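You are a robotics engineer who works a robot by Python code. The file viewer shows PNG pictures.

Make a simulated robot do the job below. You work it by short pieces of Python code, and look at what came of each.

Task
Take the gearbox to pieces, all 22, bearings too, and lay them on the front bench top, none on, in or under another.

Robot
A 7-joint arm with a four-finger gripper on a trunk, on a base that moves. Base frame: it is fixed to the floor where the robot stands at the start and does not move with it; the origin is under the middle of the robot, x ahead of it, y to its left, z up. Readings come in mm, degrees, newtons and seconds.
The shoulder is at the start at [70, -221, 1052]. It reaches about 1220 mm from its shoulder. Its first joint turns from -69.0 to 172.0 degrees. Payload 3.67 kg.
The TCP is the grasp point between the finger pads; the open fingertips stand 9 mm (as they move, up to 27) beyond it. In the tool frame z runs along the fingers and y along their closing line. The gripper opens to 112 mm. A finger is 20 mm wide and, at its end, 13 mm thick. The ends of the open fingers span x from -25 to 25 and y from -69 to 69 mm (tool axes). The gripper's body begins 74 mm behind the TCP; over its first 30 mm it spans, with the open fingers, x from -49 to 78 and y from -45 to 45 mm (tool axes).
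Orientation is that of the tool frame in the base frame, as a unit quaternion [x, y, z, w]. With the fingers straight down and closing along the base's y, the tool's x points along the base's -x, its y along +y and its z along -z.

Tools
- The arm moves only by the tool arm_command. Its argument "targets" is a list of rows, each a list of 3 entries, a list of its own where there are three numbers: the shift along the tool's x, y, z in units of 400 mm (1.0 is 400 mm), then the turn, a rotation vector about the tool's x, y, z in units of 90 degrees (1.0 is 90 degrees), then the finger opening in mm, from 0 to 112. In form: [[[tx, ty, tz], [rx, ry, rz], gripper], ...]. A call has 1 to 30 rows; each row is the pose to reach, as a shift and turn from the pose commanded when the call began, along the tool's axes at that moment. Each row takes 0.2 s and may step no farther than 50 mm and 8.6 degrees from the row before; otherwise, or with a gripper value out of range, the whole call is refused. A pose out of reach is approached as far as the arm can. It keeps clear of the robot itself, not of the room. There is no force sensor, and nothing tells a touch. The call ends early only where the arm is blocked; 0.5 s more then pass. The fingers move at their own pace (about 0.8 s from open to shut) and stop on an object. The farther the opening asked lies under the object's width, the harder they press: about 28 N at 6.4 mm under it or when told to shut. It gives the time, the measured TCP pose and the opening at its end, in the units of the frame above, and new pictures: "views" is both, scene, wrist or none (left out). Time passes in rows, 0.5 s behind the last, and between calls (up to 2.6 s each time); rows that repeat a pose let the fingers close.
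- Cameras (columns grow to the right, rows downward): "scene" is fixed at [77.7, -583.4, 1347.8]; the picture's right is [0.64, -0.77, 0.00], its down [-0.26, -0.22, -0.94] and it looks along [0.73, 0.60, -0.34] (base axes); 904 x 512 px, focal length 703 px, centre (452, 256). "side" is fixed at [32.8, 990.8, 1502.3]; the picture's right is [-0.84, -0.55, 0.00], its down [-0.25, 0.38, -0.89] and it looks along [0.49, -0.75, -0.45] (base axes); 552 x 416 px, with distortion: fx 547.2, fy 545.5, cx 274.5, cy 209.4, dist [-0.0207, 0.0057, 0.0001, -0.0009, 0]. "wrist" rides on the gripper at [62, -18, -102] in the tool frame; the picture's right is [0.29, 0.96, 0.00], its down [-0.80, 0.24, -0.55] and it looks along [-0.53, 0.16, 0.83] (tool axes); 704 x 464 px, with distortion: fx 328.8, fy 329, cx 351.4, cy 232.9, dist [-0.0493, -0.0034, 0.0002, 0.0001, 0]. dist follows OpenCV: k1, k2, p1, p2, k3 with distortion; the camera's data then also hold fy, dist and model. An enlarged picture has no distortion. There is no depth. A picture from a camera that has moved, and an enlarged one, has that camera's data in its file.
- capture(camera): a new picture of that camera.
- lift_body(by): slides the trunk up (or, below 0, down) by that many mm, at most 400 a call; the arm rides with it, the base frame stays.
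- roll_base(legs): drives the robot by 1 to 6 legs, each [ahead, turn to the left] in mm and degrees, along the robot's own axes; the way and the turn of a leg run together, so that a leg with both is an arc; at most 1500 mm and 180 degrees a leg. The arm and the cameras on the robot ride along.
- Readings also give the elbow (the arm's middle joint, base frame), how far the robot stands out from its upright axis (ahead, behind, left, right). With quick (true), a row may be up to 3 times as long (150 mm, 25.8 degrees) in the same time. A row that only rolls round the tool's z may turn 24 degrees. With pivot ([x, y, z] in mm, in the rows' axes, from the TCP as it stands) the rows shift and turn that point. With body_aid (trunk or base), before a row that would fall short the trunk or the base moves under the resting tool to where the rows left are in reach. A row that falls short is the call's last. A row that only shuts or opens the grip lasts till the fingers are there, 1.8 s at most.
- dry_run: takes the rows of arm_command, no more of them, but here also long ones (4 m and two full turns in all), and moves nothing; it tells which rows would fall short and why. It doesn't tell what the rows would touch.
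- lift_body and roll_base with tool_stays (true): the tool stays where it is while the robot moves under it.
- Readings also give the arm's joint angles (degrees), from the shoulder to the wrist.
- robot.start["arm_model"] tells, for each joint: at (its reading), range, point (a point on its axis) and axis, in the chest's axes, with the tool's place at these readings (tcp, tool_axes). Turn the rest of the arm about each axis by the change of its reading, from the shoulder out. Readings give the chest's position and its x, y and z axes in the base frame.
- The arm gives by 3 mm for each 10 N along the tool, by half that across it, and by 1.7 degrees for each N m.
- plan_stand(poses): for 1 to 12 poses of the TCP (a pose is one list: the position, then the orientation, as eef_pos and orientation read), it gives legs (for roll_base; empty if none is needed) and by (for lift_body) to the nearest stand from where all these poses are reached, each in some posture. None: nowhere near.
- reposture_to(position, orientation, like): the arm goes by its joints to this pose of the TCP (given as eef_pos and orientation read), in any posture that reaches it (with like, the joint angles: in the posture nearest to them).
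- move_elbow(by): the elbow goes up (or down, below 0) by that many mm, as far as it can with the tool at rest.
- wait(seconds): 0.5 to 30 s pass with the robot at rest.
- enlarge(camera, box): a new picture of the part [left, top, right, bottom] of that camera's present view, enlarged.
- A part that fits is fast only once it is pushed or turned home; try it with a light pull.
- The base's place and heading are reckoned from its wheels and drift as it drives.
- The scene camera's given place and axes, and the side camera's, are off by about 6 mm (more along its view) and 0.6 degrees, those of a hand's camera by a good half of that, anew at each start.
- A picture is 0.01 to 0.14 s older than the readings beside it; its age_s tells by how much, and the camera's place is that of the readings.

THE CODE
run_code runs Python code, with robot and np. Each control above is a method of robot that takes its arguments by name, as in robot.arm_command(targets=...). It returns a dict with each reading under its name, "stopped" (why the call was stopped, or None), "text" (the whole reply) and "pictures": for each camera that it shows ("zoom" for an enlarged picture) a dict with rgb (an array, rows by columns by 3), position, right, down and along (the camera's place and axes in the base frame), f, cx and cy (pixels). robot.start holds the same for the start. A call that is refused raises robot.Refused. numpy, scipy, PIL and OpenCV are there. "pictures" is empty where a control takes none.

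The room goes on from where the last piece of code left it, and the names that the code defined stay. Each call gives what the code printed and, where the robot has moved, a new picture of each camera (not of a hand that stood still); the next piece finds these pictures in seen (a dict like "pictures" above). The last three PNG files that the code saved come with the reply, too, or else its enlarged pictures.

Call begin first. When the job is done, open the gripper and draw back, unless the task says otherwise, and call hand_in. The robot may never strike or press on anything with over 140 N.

Request:
begin()

```text
The code runs in /workdir/runs/start0.
clock: 0.0
eef_pos: [518.1, 368.8, 1262.9]
orientation: [0.0, 1.0, 0.0, 0.0]
finger_gap: 111.9
joint angles: [123.7, -10.9, 103.6, 70.7, 120.1, 105.6, -90.2]
elbow: [482.8, -89.2, 1337.8]
trunk travel left (down, up): [-500.0, 340.0]
robot x, y, heading: [2.5, 3.6, -0.1]
stands out: [592.0, 280.0, 447.0, 300.0]
chest position: [1.2, 0.0, 1051.9]
chest axes: [[1.0, 0.0, -0.0002], [0.0, 1.0, 0.0], [0.0002, 0.0, 1.0]]
at 0 s; pictures: scene, wrist, side
```

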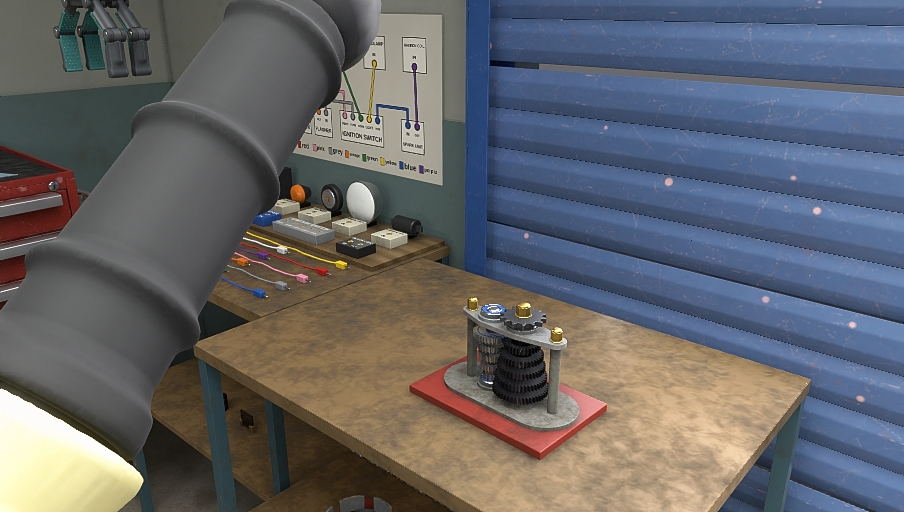

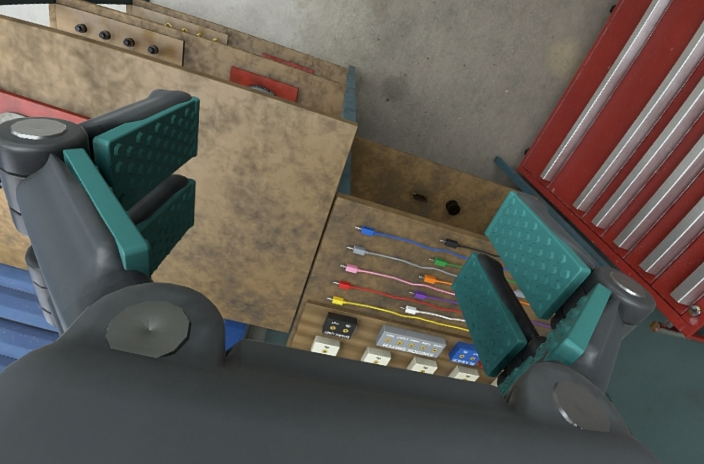

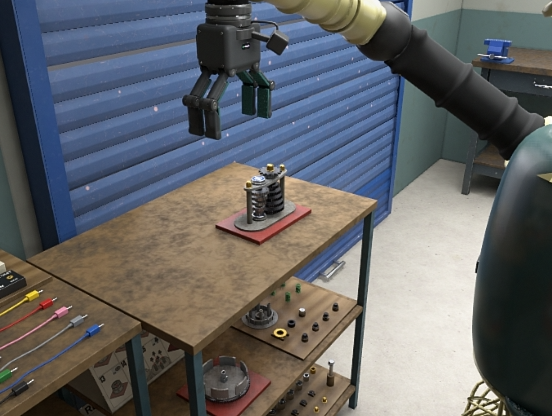

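```python
from PIL import Image
import json
print({k:(v if k not in('pictures',) else None) for k,v in robot.start.items()})
for k,v in robot.start['pictures'].items():
    print(k,{a:b for a,b in v.items() if a!='rgb'})
r=robot.enlarge(camera='scene',box=[440,280,600,440])
z=r['pictures']['zoom'];print({a:b for a,b in z.items() if a!='rgb'},z['rgb'].shape)
Image.fromarray(z['rgb']).save('a.png')
r=robot.enlarge(camera='side',box=[215,150,315,250])
z=r['pictures']['zoom'];print({a:b for a,b in z.items() if a!='rgb'},z['rgb'].shape)
Image.fromarray(z['rgb']).save('b.png')
```

```text
{'stopped': None, 'text': 'clock: 0.0\neef_pos: [518.1, 368.8, 1262.9]\norientation: [0.0, 1.0, 0.0, 0.0]\nfinger_gap: 111.9\njoint angles: [123.7, -10.9, 103.6, 70.7, 120.1, 105.6, -90.2]\nelbow: [482.8, -89.2, 1337.8]\ntrunk travel left (down, up): [-500.0, 340.0]\nrobot x, y, heading: [2.5, 3.6, -0.1]\nstands out: [592.0, 280.0, 447.0, 300.0]\nchest position: [1.2, 0.0, 1051.9]\nchest axes: [[1.0, 0.0, -0.0002], [0.0, 1.0, 0.0], [0.0002, 0.0, 1.0]]', 'clock': 0.0, 'eef_pos': [518.1, 368.8, 1262.9], 'orientation': [0.0, 1.0, 0.0, 0.0], 'finger_gap': 111.9, 'joint angles': [123.7, -10.9, 103.6, 70.7, 120.1, 105.6, -90.2], 'elbow': [482.8, -89.2, 1337.8], 'trunk travel left (down, up)': [-500.0, 340.0], 'robot x, y, heading': [2.5, 3.6, -0.1], 'stands out': [592.0, 280.0, 447.0, 300.0], 'chest position': [1.2, 0.0, 1051.9], 'chest axes': [[1.0, 0.0, -0.0002], [0.0, 1.0, 0.0], [0.0002, 0.0, 1.0]], 'pictures': None, 'arm_model': {'at': [123.66, -10.88, 103.59, 70.67, 120.05, 105.58, -90.2], 'range': [[-66.0, 170.0], [-23.0, 147.0], [-147.0, 147.0], [2.0, 144.0], [-164.0, 164.0], [-115.0, 115.0], [-172.0, 172.0]], 'point': [[69.8, -136.2, 0.1], [69.8, -221.5, 0.1], [197.3, -192.0, 85.0], [484.5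, -88.4, 286.6], [516.6, 54.5, 345.5], [517.7, 368.9, 433.2], [517.8, 368.9, 378.2]], 'axis': [[0.0, -1.0, 0.0], [0.5544, 0.0, -0.8323], [0.8173, 0.1888, 0.5444], [-0.502, -0.2307, 0.8336], [0.0035, 0.9632, 0.2686], [-1.0, 0.0037, -0.0004], [0.0004, 0.0001, -1.0]], 'slides': [False, False, False, False, False, False, False], 'tcp': [517.8, 368.9, 211.7], 'tool_axes': [[-1.0, 0.0002, -0.0004], [0.0002, 1.0, 0.0001], [0.0004, 0.0001, -1.0]]}}
scene {'position': array([  77.7, -583.4, 1347.8]), 'right': array([ 0.6367, -0.7711,  0.    ]), 'down': array([-0.2613, -0.2158, -0.9408]), 'along': array([ 0.7255,  0.599 , -0.3389]), 'f': 703.4, 'cx': 452.0, 'cy': 256.0, 'age_s': 0.036}
wrist {'position': array([ 456.9,  349.9, 1364.5]), 'right': array([-2.874e-01,  9.579e-01, -2.000e-04]), 'down': array([0.7976, 0.2394, 0.5536]), 'along': array([ 0.5302,  0.159 , -0.8329]), 'f': 328.8, 'cx': 351.4, 'cy': 232.9, 'fy': 329.0, 'dist': array([-0.0493, -0.0034,  0.0002,  0.0001,  0.    ]), 'model': 'radial', 'age_s': 0.027}
side {'position': array([  32.8,  990.8, 1502.3]), 'right': array([-0.8359, -0.5489,  0.    ]), 'down': array([-0.247 ,  0.376 , -0.8931]), 'along': array([ 0.4903, -0.7465, -0.4499]), 'f': 547.2, 'cx': 274.5, 'cy': 209.4, 'fy': 545.5, 'dist': array([-0.0207,  0.0057,  0.0001, -0.0009,  0.    ]), 'model': 'radial', 'age_s': 0.024}
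{'position': array([  77.7, -583.4, 1347.8]), 'right': array([ 0.6367, -0.7711,  0.    ]), 'down': array([-0.2613, -0.2158, -0.9408]), 'along': array([ 0.7255,  0.599 , -0.3389]), 'f': 2250.7, 'cx': 234.4, 'cy': -76.8, 'age_s': 0.036} (512, 904, 3)
{'position': array([  32.8,  990.8, 1502.3]), 'right': array([-0.8359, -0.5489,  0.    ]), 'down': array([-0.247 ,  0.376 , -0.8931]), 'along': array([ 0.4903, -0.7465, -0.4499]), 'f': 2275.6, 'cx': 315.5, 'cy': 247.7, 'age_s': 0.024} (417, 552, 3)
at 0 s; pictures: a.png, b.png
```

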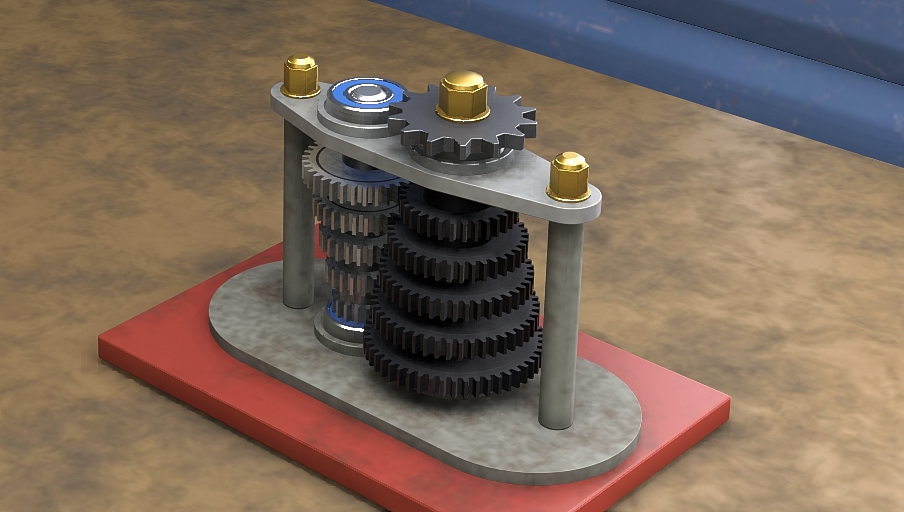

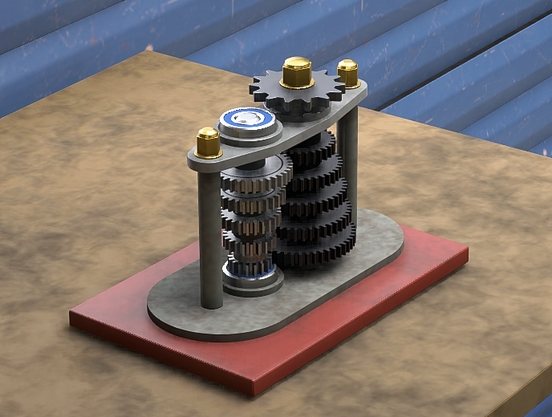

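```python
r=robot.enlarge(camera='scene',box=[455,290,575,358])
z=r['pictures']['zoom'];Z1=z;print({a:b for a,b in z.items() if a!='rgb'},z['rgb'].shape)
Image.fromarray(z['rgb']).save('a.png')
r=robot.enlarge(camera='scene',box=[450,345,580,420])
z=r['pictures']['zoom'];Z2=z;print({a:b for a,b in z.items() if a!='rgb'},z['rgb'].shape)
Image.fromarray(z['rgb']).save('b.png')
r=robot.enlarge(camera='side',box=[225,158,315,228])
z=r['pictures']['zoom'];Z3=z;print({a:b for a,b in z.items() if a!='rgb'},z['rgb'].shape)
Image.fromarray(z['rgb']).resize((1104,834),Image.LANCZOS).save('c.png')
```

```text
{'position': array([  77.7, -583.4, 1347.8]), 'right': array([ 0.6367, -0.7711,  0.    ]), 'down': array([-0.2613, -0.2158, -0.9408]), 'along': array([ 0.7255,  0.599 , -0.3389]), 'f': 5295.8, 'cx': -22.4, 'cy': -256.0, 'age_s': 0.036} (512, 904, 3)
{'position': array([  77.7, -583.4, 1347.8]), 'right': array([ 0.6367, -0.7711,  0.    ]), 'down': array([-0.2613, -0.2158, -0.9408]), 'along': array([ 0.7255,  0.599 , -0.3389]), 'f': 4801.6, 'cx': 21.9, 'cy': -607.6, 'age_s': 0.036} (512, 904, 3)
{'position': array([  32.8,  990.8, 1502.3]), 'right': array([-0.8359, -0.5489,  0.    ]), 'down': array([-0.247 ,  0.376 , -0.8931]), 'along': array([ 0.4903, -0.7465, -0.4499]), 'f': 3250.1, 'cx': 302.7, 'cy': 306.1, 'age_s': 0.024} (417, 552, 3)
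at 0 s; pictures: a.png, b.png, c.png
```

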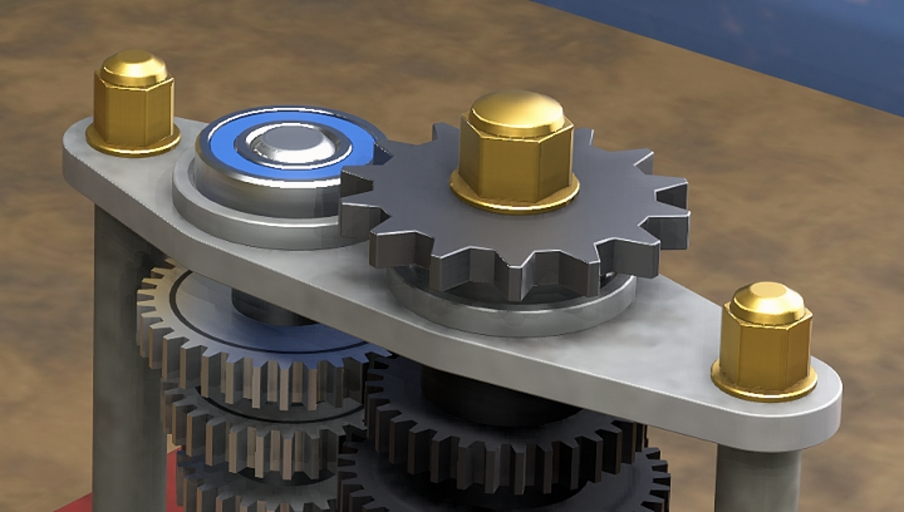

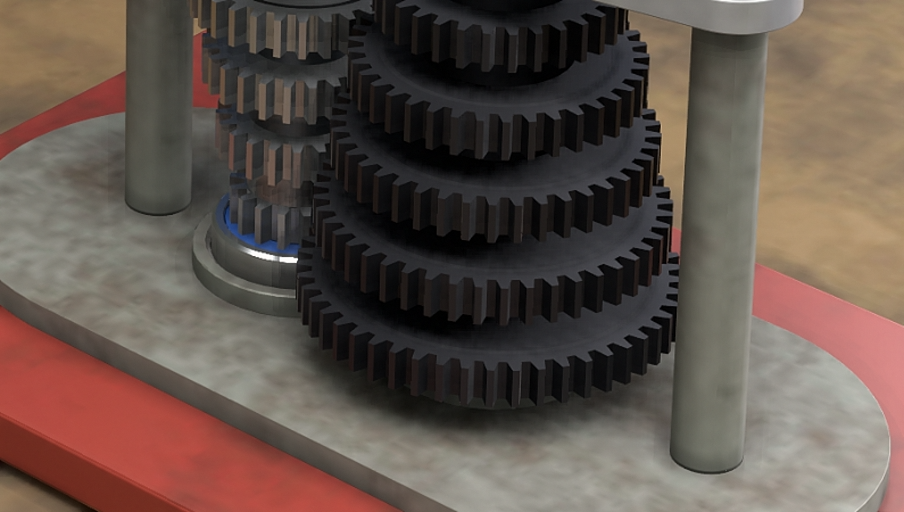

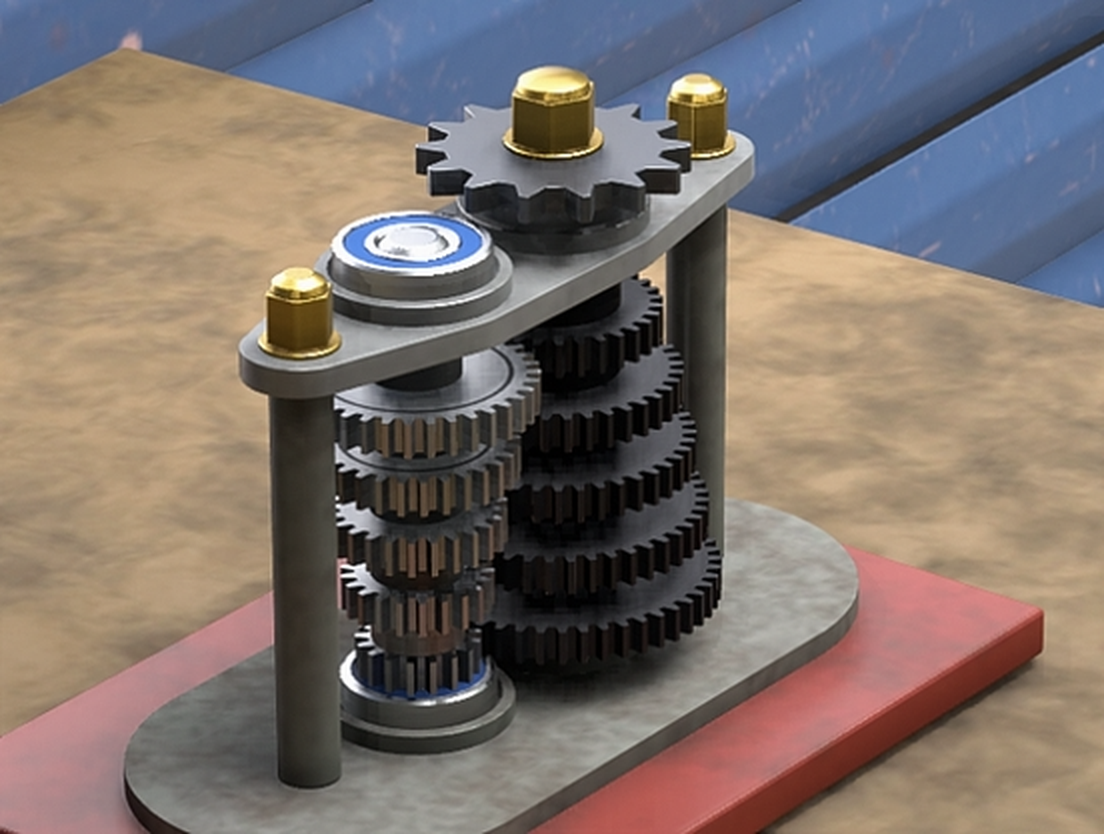

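```python
import cv2
from scipy.spatial.transform import Rotation as Rot
np.set_printoptions(precision=1,suppress=True,linewidth=150)
def ray(c,u,v):
    fx=c['f'];fy=c.get('fy',fx)
    if 'dist' in c and c['dist'] is not None:
        K=np.array([[fx,0,c['cx']],[0,fy,c['cy']],[0,0,1]])
        x,y=cv2.undistortPoints(np.array([[[u,v]]],float),K,np.array(c['dist'],float))[0,0]
    else:
        x=(u-c['cx'])/fx;y=(v-c['cy'])/fy
    d=x*np.array(c['right'])+y*np.array(c['down'])+np.array(c['along'])
    return np.array(c['position'],float),d/np.linalg.norm(d)
def proj(c,P):
    P=np.atleast_2d(np.array(P,float))-c['position']
    x=P@c['right'];y=P@c['down'];z=P@c['along']
    x=x/z;y=y/z
    if 'dist' in c and c['dist'] is not None:
        k1,k2,p1,p2,k3=c['dist'];r2=x*x+y*y
        s=1+k1*r2+k2*r2**2+k3*r2**3
        x,y=x*s+2*p1*x*y+p2*(r2+2*x*x),y*s+p1*(r2+2*y*y)+2*p2*x*y
    return np.stack([c['f']*x+c['cx'],c.get('fy',c['f'])*y+c['cy']],1)
def tri(*obs):
    A=np.zeros((3,3));b=np.zeros(3);rs=[]
    for c,u,v in obs:
        o,d=ray(c,u,v);M=np.eye(3)-np.outer(d,d);A+=M;b+=M@o;rs.append((o,M))
    p=np.linalg.solve(A,b)
    return p,np.array([np.linalg.norm(M@(p-o)) for o,M in rs])
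def onz(c,u,v,z):
    o,d=ray(c,u,v);return o+d*(z-o[2])/d[2]
S0=robot.start['pictures']['scene'];D0=robot.start['pictures']['side'];W0=robot.start['pictures']['wrist']
print('nutL',tri((Z1,134,56),(Z3,298/2,276/2)))
print('nutC',tri((Z1,517,102),(Z3,553/2,76/2)))
print('nutR',tri((Z1,767,289),(Z3,698/2,80/2)))
print('shaftL',tri((Z1,293,137),(Z3,412/2,236/2)))
print('bench near-left',tri((S0,195,345),(D0,194,347),(W0,357,124)))
print('bench far-right',tri((S0,811,380),(D0,236,162)))
print('board',tri((S0,410,386),(D0,260,240)),tri((S0,541,452),(D0,311,209)))
for z in [800,820,840]:
    print(z,onz(D0,377,200,z),onz(D0,194,347,z),onz(D0,236,162,z),onz(D0,28,259,z))
```

```text
nutL (array([786.4, -30.9, 953.5]), array([9.6, 9.6]))
nutC (array([ 780.2, -119.4,  970.8]), array([9.8, 9.8]))
nutR (array([ 776.5, -172.9,  952.8]), array([10., 10.]))
shaftL (array([783.8, -69.4, 949.2]), array([9.4, 9.4]))
bench near-left (array([601.6, 403. , 813.5]), array([9. , 5.9, 4.1]))
bench far-right (array([1115.8, -408.2,  811.3]), array([13.2, 13.2]))
board (array([714.8,  24.5, 828. ]), array([6.8, 6.8])) (array([ 701.4, -203.8,  824.6]), array([9.3, 9.3]))
800 [ 578.8 -392.7  800. ] [605.7 397.4 800. ] [1109.2 -406.2  800. ] [1150.2  377.2  800. ]
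820 [ 563.2 -353.3  820. ] [589.3 414.3 820. ] [1078.5 -366.5  820. ] [1118.4  394.7  820. ]
840 [ 547.7 -313.9  840. ] [573.  431.2 840. ] [1047.9 -326.7  840. ] [1086.6  412.2  840. ]
at 0 s; pictures: none, as the robot has not moved
```

```python
R0=Rot.from_quat([0,1,0,0])
def Ryaw(a,tilt=0):
    # fingers down, yaw a (deg, CCW seen from above); tilt about tool y
    return Rot.from_euler('z',a,degrees=True)*R0*Rot.from_euler('y',tilt,degrees=True)
class St: pass
st=St(); st.p=np.array(robot.start['eef_pos'],float); st.R=Rot.from_quat(robot.start['orientation']); st.g=112.; st.r=robot.start
def yaw_of(R):
    m=(R*R0.inv()).as_matrix(); return np.degrees(np.arctan2(m[1,0],m[0,0]))
def meas(r=None):
    r=r or st.r
    return np.array(r['eef_pos'],float),Rot.from_quat(r['orientation'])
def status():
    p,R=meas(); e=(R*st.R.inv()).as_rotvec(degrees=True)
    print('t',st.r['clock'],'pos',p,'err',p-st.p,'roterr',np.round(e,2).tolist(),'yaw %.1f'%yaw_of(R),'gap',st.r['finger_gap'],'q',st.r['joint angles'],'stop',st.r['stopped'])
def rows_for(poses):
    rows=[]
    for p,R,g in poses:
        t=st.R.inv().apply(np.array(p)-st.p)/400
        rv=(st.R.inv()*R).as_rotvec(degrees=True)/90
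        rows.append([t.tolist(),rv.tolist(),float(g)])
    return rows
class Stop(Exception): pass
def send(poses,views=None,**kw):
    i=0
    while i<len(poses):
        ch=poses[i:i+30]
        # keep the turn of one call under 170 deg
        acc=0;Rp=st.R;n=0
        for p,R,g in ch:
            acc+=np.degrees((Rp.inv()*R).magnitude());Rp=R
            if acc>170: break
            n+=1
        ch=ch[:n]
        a=dict(targets=rows_for(ch),**kw)
        if views and i+n>=len(poses): a['views']=views
        r=robot.arm_command(**a); st.r=r
        if r['stopped']:
            st.p,st.R=meas(r); st.g=ch[-1][2]
            print('STOPPED',r['text']); raise Stop(r['stopped'])
        st.p=np.array(ch[-1][0],float);st.R=ch[-1][1];st.g=ch[-1][2]
        i+=n
    return r
def interp(p0,Ra,p1,Rb,g,step=35,astep=8):
    rv=(Ra.inv()*Rb).as_rotvec()
    n=int(max(1,np.ceil(np.linalg.norm(p1-p0)/step),np.ceil(np.degrees(np.linalg.norm(rv))/astep)))
    return [(p0+(p1-p0)*k/n,Ra*Rot.from_rotvec(rv*k/n),g) for k in range(1,n+1)]
def goto(p=None,R=None,g=None,step=35,astep=8,hold=0,views=None):
    p=st.p.copy() if p is None else np.array(p,float); R=st.R if R is None else R; g=st.g if g is None else g
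    ps=interp(st.p,st.R,p,R,g,step,astep); ps+= [ps[-1]]*hold
    return send(ps,views)
def dry(p,R):
    return robot.dry_run(targets=rows_for([(p,R,st.g)]))['text']
def cap(c='wrist'):
    return robot.capture(camera=c)['pictures'][c]
def zoom(c,box):
    return robot.enlarge(camera=c,box=[int(round(b)) for b in box])['pictures']['zoom']
def save(c,n,s=1):
    im=Image.fromarray(c['rgb'] if isinstance(c,dict) else c)
    if s!=1: im=im.resize((int(im.width*s),int(im.height*s)),Image.LANCZOS)
    im.save(n)
print(dry([730,-100,1060],R0))
goto([600,100,1200],R0); status()
goto([730,-100,1060],R0,hold=2); status()
print(st.r['text'])
```

```text
every row is in reach
t 2.3 pos [ 601.   100.  1197.1] err [ 1.   0.  -2.9] roterr [0.23, -0.11, -0.11] yaw -0.1 gap 111.9 q [121.3, 19.5, 94.3, 96.7, 121.5, 100.0, -98.7] stop None
t 4.8 pos [ 731.4  -98.2 1060.1] err [1.4 1.8 0.1] roterr [-0.11, 0.11, 0.0] yaw -0.0 gap 111.9 q [111.9, 36.7, 86.4, 98.2, 108.8, 96.9, -117.9] stop None
clock: 4.8
eef_pos: [731.4, -98.2, 1060.1]
orientation: [0.0, 1.0, -0.001, -0.001]
finger_gap: 111.9
joint angles: [111.9, 36.7, 86.4, 98.2, 108.8, 96.9, -117.9]
elbow: [479.8, -504.9, 1212.2]
joints allow a turn about the tool's z of: [320.0, -50.0]
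trunk travel left (down, up): [-500.0, 340.0]
robot x, y, heading: [2.5, 3.6, -0.1]
stands out: [788.0, 280.0, 300.0, 585.0]
chest position: [1.2, -0.3, 1051.6]
chest axes: [[1.0, -0.0001, -0.0002], [0.0001, 1.0, 0.0002], [0.0002, -0.0002, 1.0]]
at 5 s; pictures: scene, wrist, side
```

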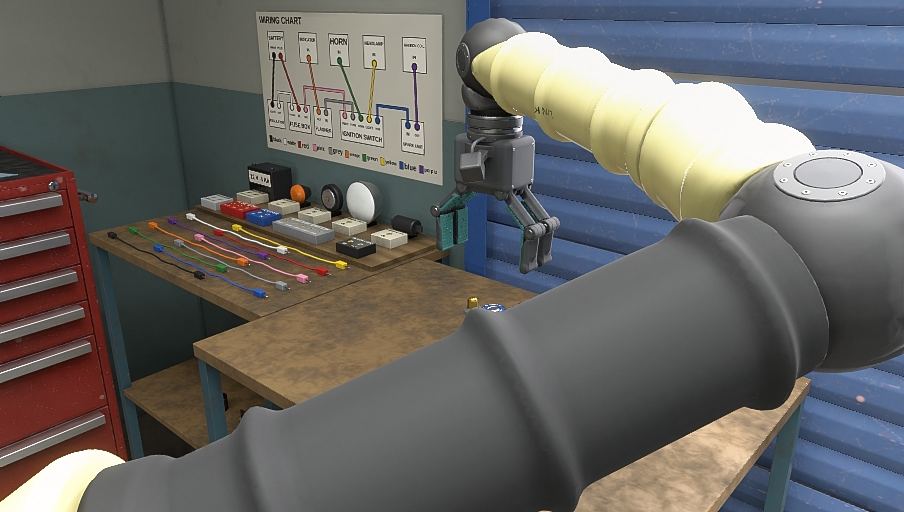

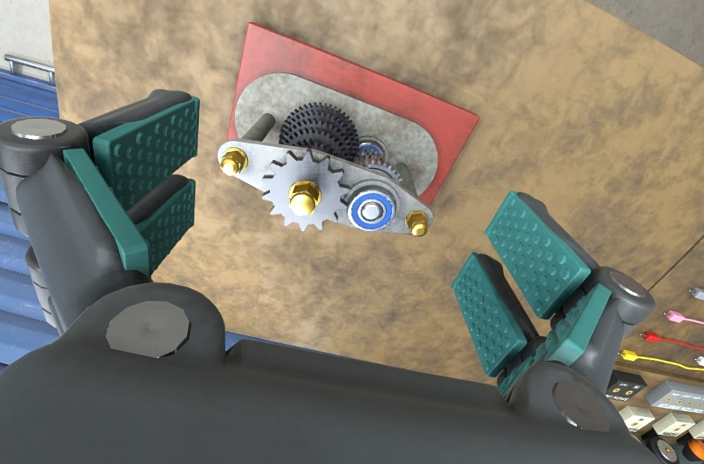

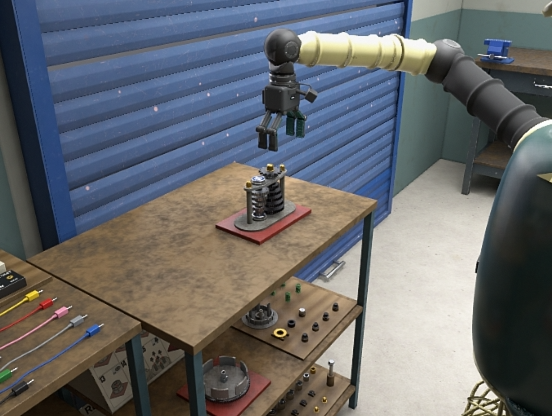

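```python
r=robot.move_elbow(by=200); print(r['text']); st.r=r
status()
```

```text
clock: 7.0
eef_pos: [731.0, -99.5, 1060.6]
orientation: [0.0, 1.0, 0.0, -0.001]
finger_gap: 111.9
joint angles: [140.7, 25.3, 45.0, 98.3, 134.2, 71.7, -133.0]
elbow: [395.5, -418.1, 1406.0]
trunk travel left (down, up): [-500.0, 340.0]
robot x, y, heading: [2.5, 3.6, -0.1]
stands out: [795.0, 280.0, 300.0, 516.0]
chest position: [0.2, -0.4, 1051.5]
chest axes: [[1.0, -0.0001, -0.0005], [0.0001, 1.0, 0.0008], [0.0005, -0.0008, 1.0]]
t 7.0 pos [ 731.   -99.5 1060.6] err [1.  0.5 0.6] roterr [0.0, 0.11, 0.0] yaw 0.0 gap 111.9 q [140.7, 25.3, 45.0, 98.3, 134.2, 71.7, -133.0] stop None
at 7 s; pictures: scene, wrist, side
```

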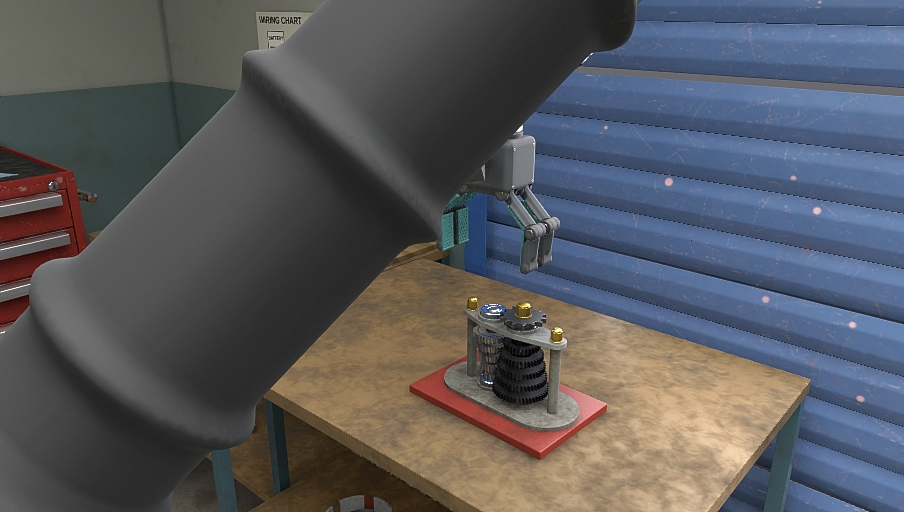

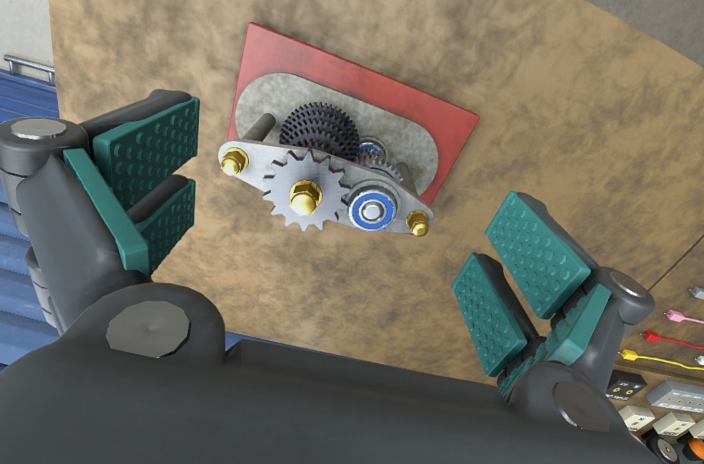

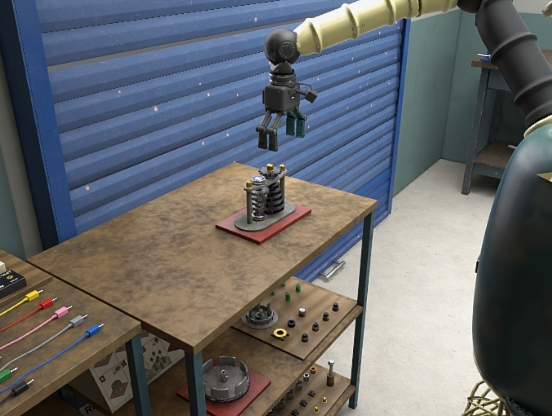

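```python
views=[]
def snap(tag=''):
    c=cap('wrist'); p,R=meas()
    d=dict(c=c,p=p,R=R,pc=st.p.copy(),Rc=st.R,tag=tag,q=st.r['joint angles'],t=st.r['clock'])
    return d
C=np.array([775,-100,1040.])
views.append(snap())
for yaw in [30,0,-45,-90,-135,-180,-225,-270]:
    R=Ryaw(yaw)
    p=C+R.apply([40,0,0])
    goto(p,R,hold=3); status()
    views.append(snap())
ims=[v['c']['rgb'] for v in views]
save(np.vstack([np.hstack(ims[0:3]),np.hstack(ims[3:6]),np.hstack(ims[6:9])]),'a.png',0.8)
```

```text
t 8.7 pos [ 740.4 -121.2 1038.8] err [ 0.  -1.2 -1.2] roterr [-0.03, 0.11, 0.02] yaw 30.0 gap 111.9 q [135.9, 29.7, 49.6, 98.3, 128.0, 74.4, -161.2] stop None
t 10.2 pos [ 735.7 -100.6 1041.8] err [ 0.7 -0.6  1.8] roterr [-0.11, 0.0, -0.23] yaw -0.2 gap 111.9 q [139.6, 25.1, 44.2, 98.7, 133.4, 70.1, -132.8] stop None
t 12.0 pos [ 748.1  -70.7 1040.9] err [1.4 1.  0.9] roterr [-0.06, 0.15, -0.03] yaw -45.0 gap 111.9 q [142.9, 16.9, 37.0, 95.8, 142.9, 65.4, -93.6] stop None
t 14.1 pos [ 775.6  -58.9 1040.3] err [0.6 1.1 0.3] roterr [0.16, 0.32, 0.16] yaw -89.8 gap 111.9 q [140.9, 14.4, 36.5, 91.0, 144.8, 66.3, -50.8] stop None
t 16.0 pos [ 802.9  -70.2 1041.5] err [-0.4  1.5  1.5] roterr [0.06, 0.15, 0.03] yaw -135.0 gap 111.9 q [138.9, 14.2, 36.1, 86.7, 144.7, 67.8, -8.1] stop None
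t 18.0 pos [ 815.5  -99.8 1041.1] err [0.5 0.2 1.1] roterr [0.23, 0.0, 0.23] yaw -179.8 gap 111.9 q [138.5, 15.8, 35.1, 85.5, 144.1, 68.5, 34.5] stop None
t 20.1 pos [ 802.6 -126.5 1040.2] err [-0.7  1.8  0.2] roterr [0.0, 0.0, 0.08] yaw 135.1 gap 111.9 q [140.7, 17.5, 32.6, 88.5, 144.4, 67.0, 78.2] stop None
t 22.2 pos [ 774.4 -140.6 1040.8] err [-0.6 -0.6  0.8] roterr [-0.0, -0.16, -0.16] yaw 89.8 gap 111.9 q [143.7, 19.1, 31.3, 93.5, 144.0, 65.4, 124.3] stop None
at 22 s; pictures: scene, wrist, side, a.png
```

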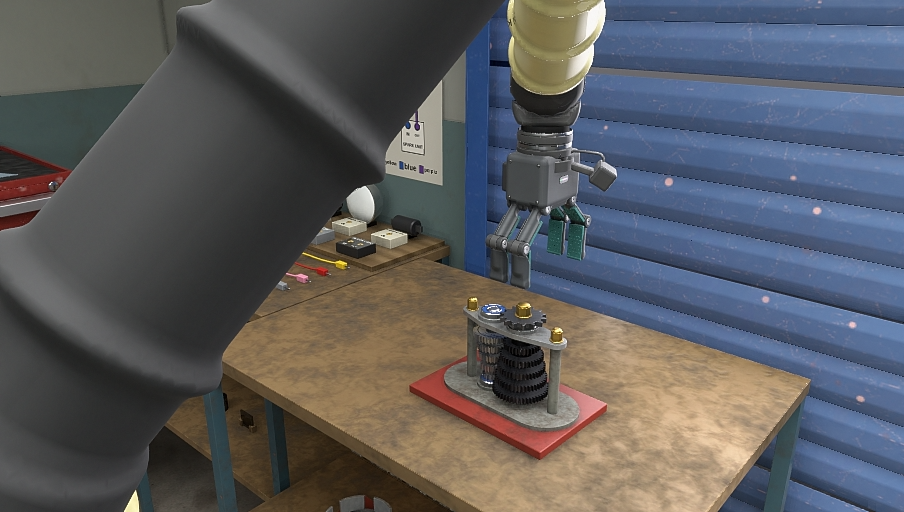

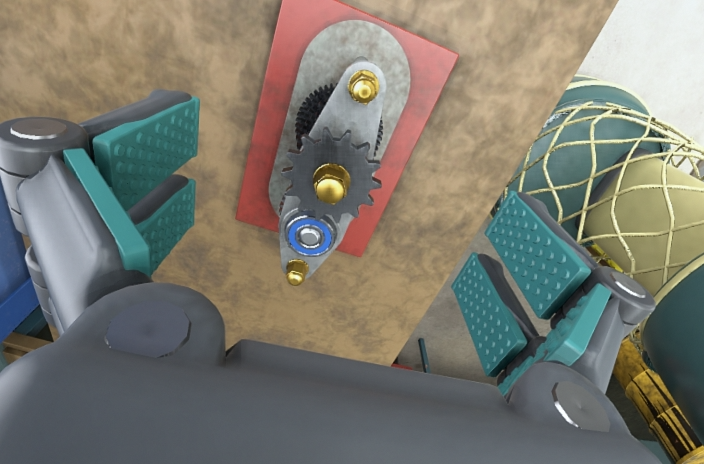

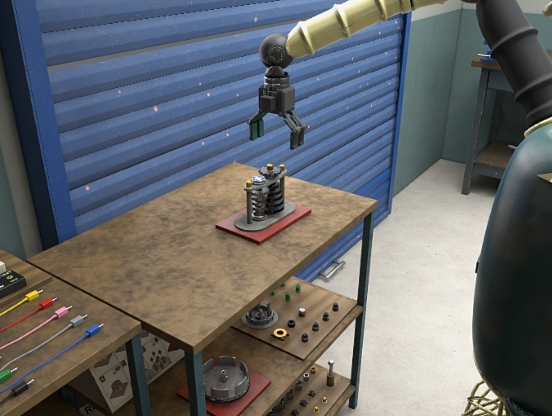

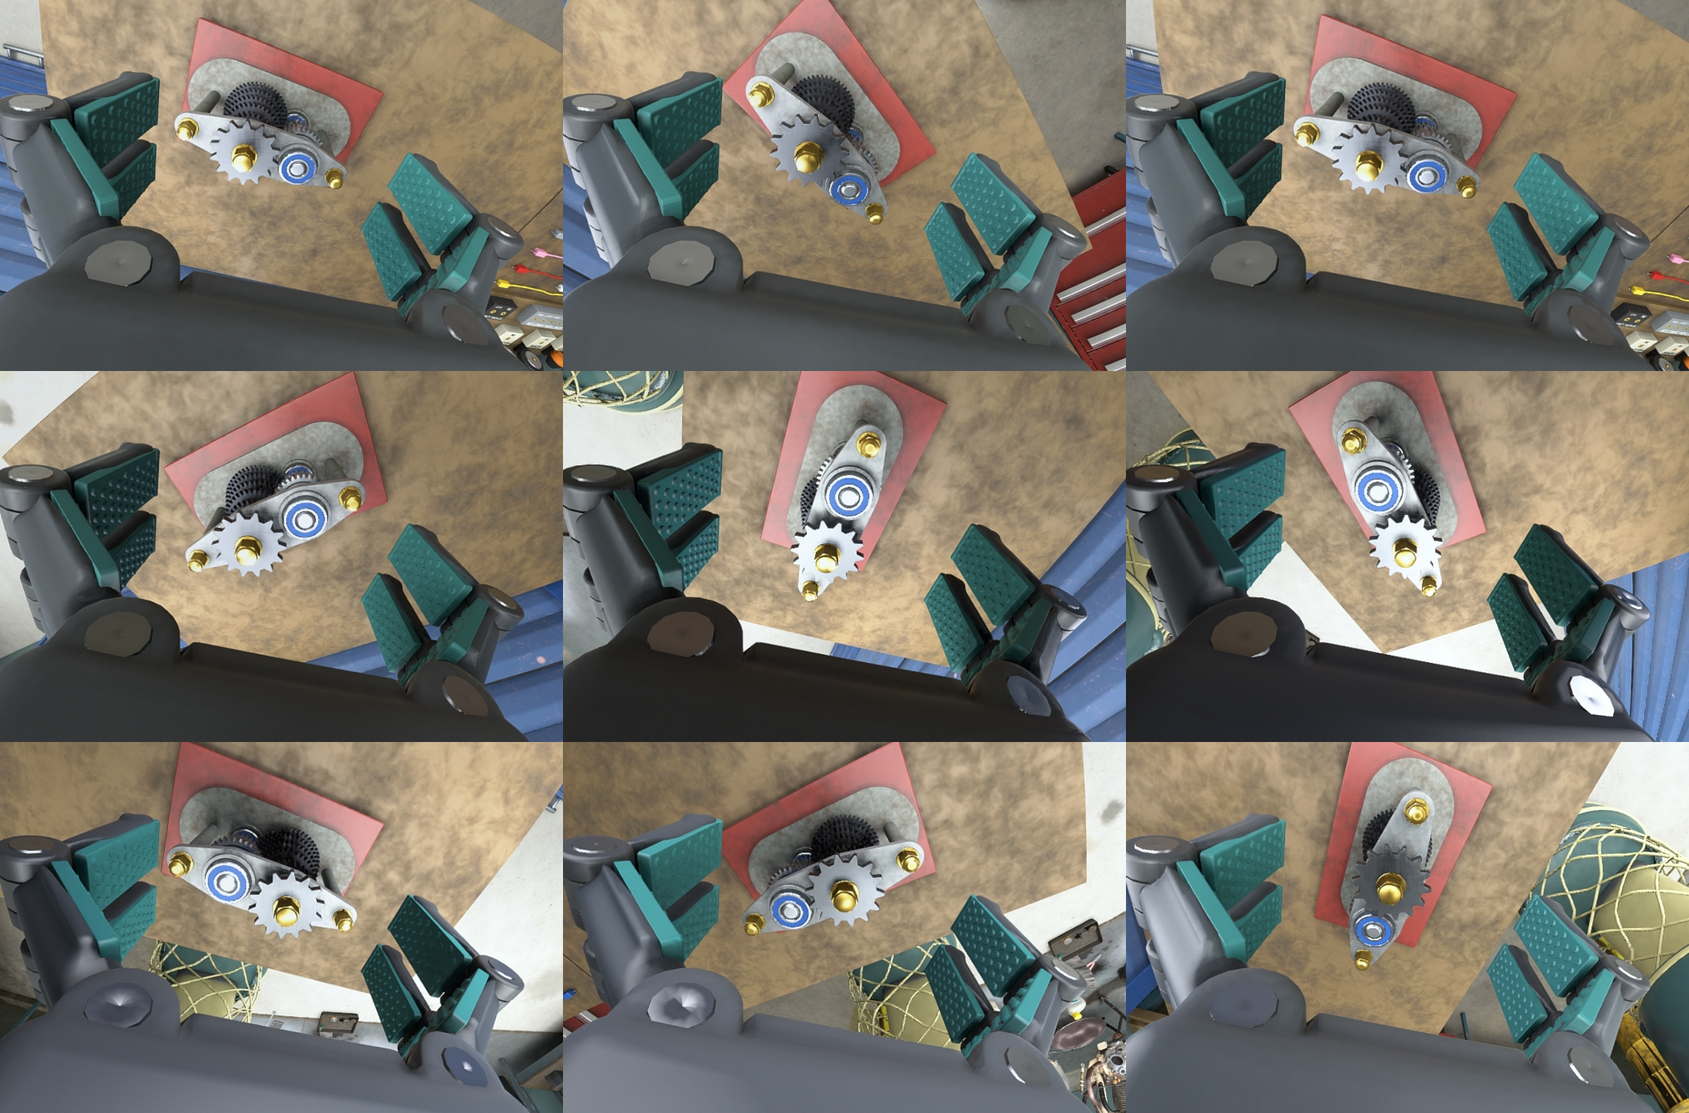

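```python
for yaw,tx,ty,zz in [(-225,0,25,1080),(-180,20,0,1090),(-135,0,-15,1090),(-90,-20,10,1090),(-45,0,30,1080),(0,20,15,1090),(0,-20,0,1090),(0,0,0,1130)]:
    R=Ryaw(yaw)*Rot.from_rotvec([tx,ty,0],degrees=True)
    # place so that the camera looks at the gearbox
    look=R.apply([-0.35,0.1,0.93]); cam=np.array([775,-100,900.])-look*(zz-800)
    p=cam-R.apply([62,-18,-102])
    if p[2]<1060: p[2]=1060
    print(p,dry(p,R))
    goto(p,R,hold=3); status()
    views.append(snap())
ims=[v['c']['rgb'] for v in views[9:]]+[views[0]['c']['rgb']]
save(np.vstack([np.hstack(ims[0:3]),np.hstack(ims[3:6]),np.hstack(ims[6:9])]),'a.png',0.6)
```

```text
[ 757.8  -68.7 1060. ] every row is in reach
t 24.3 pos [ 757.8  -68.7 1061.7] err [-0.  -0.   1.7] roterr [-0.23, 0.06, -0.13] yaw 135.0 gap 111.9 q [148.3, 9.5, 35.8, 101.3, 122.3, 62.6, 102.7] stop None
[ 814.5 -147.  1061.3] every row is in reach
t 26.8 pos [ 814.9 -147.7 1060.6] err [ 0.4 -0.7 -0.7] roterr [-0.08, -0.02, 0.11] yaw -179.9 gap 111.9 q [128.5, 36.2, 55.2, 87.2, 137.0, 70.8, 35.9] stop None
[ 824.9  -34.6 1060. ] every row is in reach
t 28.9 pos [ 826.6  -32.4 1060.9] err [1.7 2.2 0.9] roterr [-0.01, 0.04, 0.06] yaw -134.9 gap 111.9 q [123.5, 13.4, 58.0, 70.8, 128.7, 97.1, 0.1] stop None
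[ 706.4  -89.3 1060. ] every row is in reach
t 31.2 pos [ 705.8  -91.8 1059.9] err [-0.6 -2.5 -0.1] roterr [-0.01, -0.2, -0.27] yaw -88.5 gap 111.9 q [131.5, 41.4, 64.5, 114.1, 104.2, 64.8, -21.7] stop None
[ 801.9 -141.  1060. ] every row is in reach
t 33.6 pos [ 801.9 -141.9 1061.2] err [ 0.  -0.9  1.2] roterr [0.46, -0.07, -0.05] yaw -44.8 gap 111.9 q [111.7, 35.4, 76.9, 75.8, 137.2, 96.2, -93.3] stop None
[ 779.9  -51.9 1065.7] every row is in reach
t 35.8 pos [ 779.2  -50.4 1066.5] err [-0.7  1.5  0.8] roterr [0.27, 0.02, 0.08] yaw -2.5 gap 111.9 q [124.3, 14.3, 59.1, 76.1, 126.2, 105.4, -131.0] stop None
[ 735.5 -167.7 1060. ] every row is in reach
t 37.9 pos [ 735.4 -169.7 1059.8] err [-0.1 -2.  -0.2] roterr [-0.08, -0.27, 0.19] yaw 0.2 gap 111.9 q [124.6, 47.0, 67.2, 99.9, 126.6, 75.0, -133.8] stop None
[ 721.5 -115.  1104.9] every row is in reach
t 39.3 pos [ 720.5 -115.2 1104.9] err [-1.  -0.2  0. ] roterr [0.0, 0.11, 0.11] yaw 0.1 gap 111.9 q [131.3, 34.5, 64.4, 97.7, 122.8, 86.6, -125.6] stop None
at 39 s; pictures: scene, wrist, side, a.png
```

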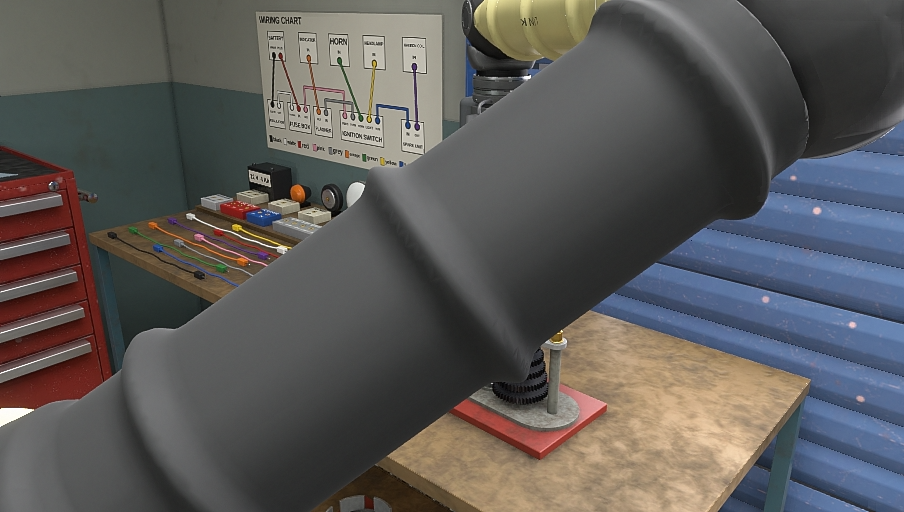

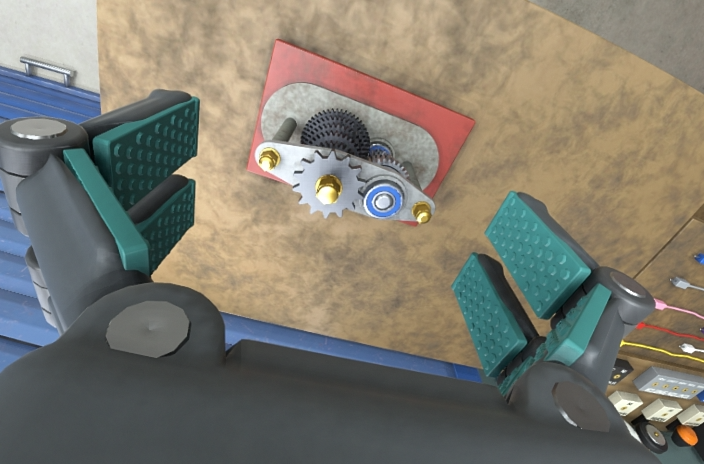

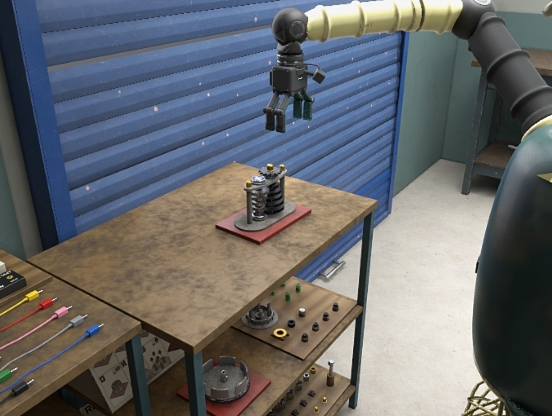

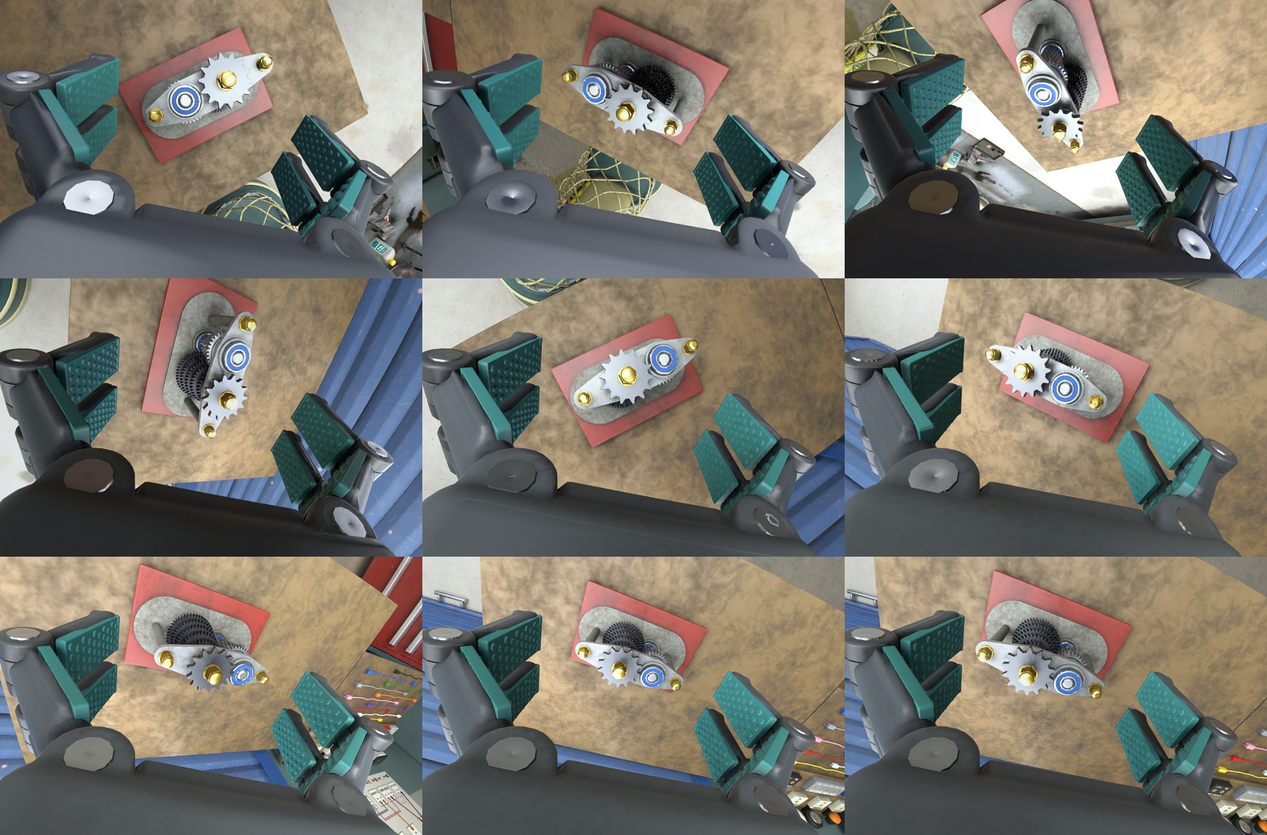

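```python
from scipy.optimize import least_squares
from scipy import ndimage as ndi
def camR(c): return np.stack([c['right'],c['down'],c['along']],1)
ms=[];ts=[]
for v in views:
    ms.append((v['R'].inv()*Rot.from_matrix(camR(v['c']))).as_quat()); ts.append(v['R'].inv().apply(v['c']['position']-v['p']))
Mn=Rot.from_quat(ms).mean(); tn=np.mean(ts,0)
print(np.round(tn,2).tolist(),np.std(ts,0),Mn.as_matrix().round(4).tolist())
def mkcam(c,p,R,M,t):
    m=(R*M).as_matrix(); d=dict(c); d.update(position=p+R.apply(t),right=m[:,0],down=m[:,1],along=m[:,2]); return d
def rect(c,z,x0,x1,y0,y1,res,img=None):
    # top view: rows = -x, cols = -y
    xs=np.arange(x1,x0,-res);ys=np.arange(y1,y0,-res)
    X,Y=np.meshgrid(xs,ys,indexing='ij');P=np.stack([X.ravel(),Y.ravel(),np.full(X.size,z)],1)
    uv=proj(c,P); Q=P-c['position']; dep=Q@c['along']
    bad=(dep<=0)|(np.hypot(Q@c['right'],Q@c['down'])>1.6*dep)
    uv[bad]=-100
    uv=uv.astype(np.float32).reshape(*X.shape,2)
    return cv2.remap(c['rgb'] if img is None else img,uv[...,0],uv[...,1],cv2.INTER_LINEAR,borderValue=0)
def benchmask(rgb):
    h=cv2.cvtColor(cv2.GaussianBlur(rgb,(0,0),1),cv2.COLOR_RGB2HSV)
    m=(h[...,0]>=9)&(h[...,0]<=22)&(h[...,1]>45)&(h[...,1]<150)&(h[...,2]>70)
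    m=ndi.binary_opening(m,iterations=3); m=ndi.binary_erosion(m,iterations=3)
    return m.astype(np.uint8)*255
X0,X1,Y0,Y1=590,1100,-390,400
def hp(rgb,m):
    g=cv2.cvtColor(rgb,cv2.COLOR_RGB2GRAY).astype(np.float32); w=(m>250).astype(np.float32)
    lo=cv2.GaussianBlur(g*w,(0,0),10)/(cv2.GaussianBlur(w,(0,0),10)+1e-6)
    return cv2.GaussianBlur((g/(lo+1)-1)*w,(0,0),1.0)
def match(cams,zb,S=14):
    RS=[];MS=[]
    for c in cams:
        m=rect(c,zb,X0,X1,Y0,Y1,1,benchmask(c['rgb'])); RS.append(hp(rect(c,zb,X0,X1,Y0,Y1,1),m)); MS.append(m>250)
    obs=[];pts=[];H=18
    for i in range(40,RS[0].shape[0]-40,30):
        for j in range(40,RS[0].shape[1]-40,30):
            P=np.array([X1-i,Y1-j,zb])
            ok=[k for k in range(len(cams)) if MS[k][i-H-3:i+H+4,j-H-3:j+H+4].all() and np.linalg.norm(cams[k]['position']-P)<520]
            if len(ok)<3: continue
            ref=min(ok,key=lambda k:np.linalg.norm(cams[k]['position']-P))
            T=RS[ref][i-H:i+H+1,j-H:j+H+1]; o=[]
            for k in ok:
                if k==ref: o.append((k,proj(cams[k],P)[0])); continue
                cc=cv2.matchTemplate(RS[k][i-H-S:i+H+S+1,j-H-S:j+H+S+1],T,cv2.TM_CCOEFF_NORMED)
                a,b=np.unravel_index(cc.argmax(),cc.shape)
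                if cc[a,b]<0.8 or a in(0,2*S) or b in(0,2*S): continue
                da=0.5*(cc[a-1,b]-cc[a+1,b])/(cc[a-1,b]-2*cc[a,b]+cc[a+1,b]); db=0.5*(cc[a,b-1]-cc[a,b+1])/(cc[a,b-1]-2*cc[a,b]+cc[a,b+1])
                o.append((k,proj(cams[k],P-[a+da-S,b+db-S,0])[0]))
            if len(o)>=3:
                for k,uv in o: obs.append((k,len(pts),*uv))
                pts.append(P[:2])
    return np.array(obs),np.array(pts)
cams=[v['c'] for v in views]
obs,pts=match(cams,812)
print(len(obs),len(pts),np.bincount(obs[:,0].astype(int)))
```

```text
[61.25, -18.53, -102.06] [1.  0.9 0.7] [[0.2884, -0.7971, -0.5305], [0.9575, 0.24, 0.16], [-0.0002, -0.5541, 0.8325]]
921 159 [72 54 69 65 59 46 27 38 52 41 33 45 59 56 79 59 67]
at 39 s; pictures: none, as the robot has not moved
```

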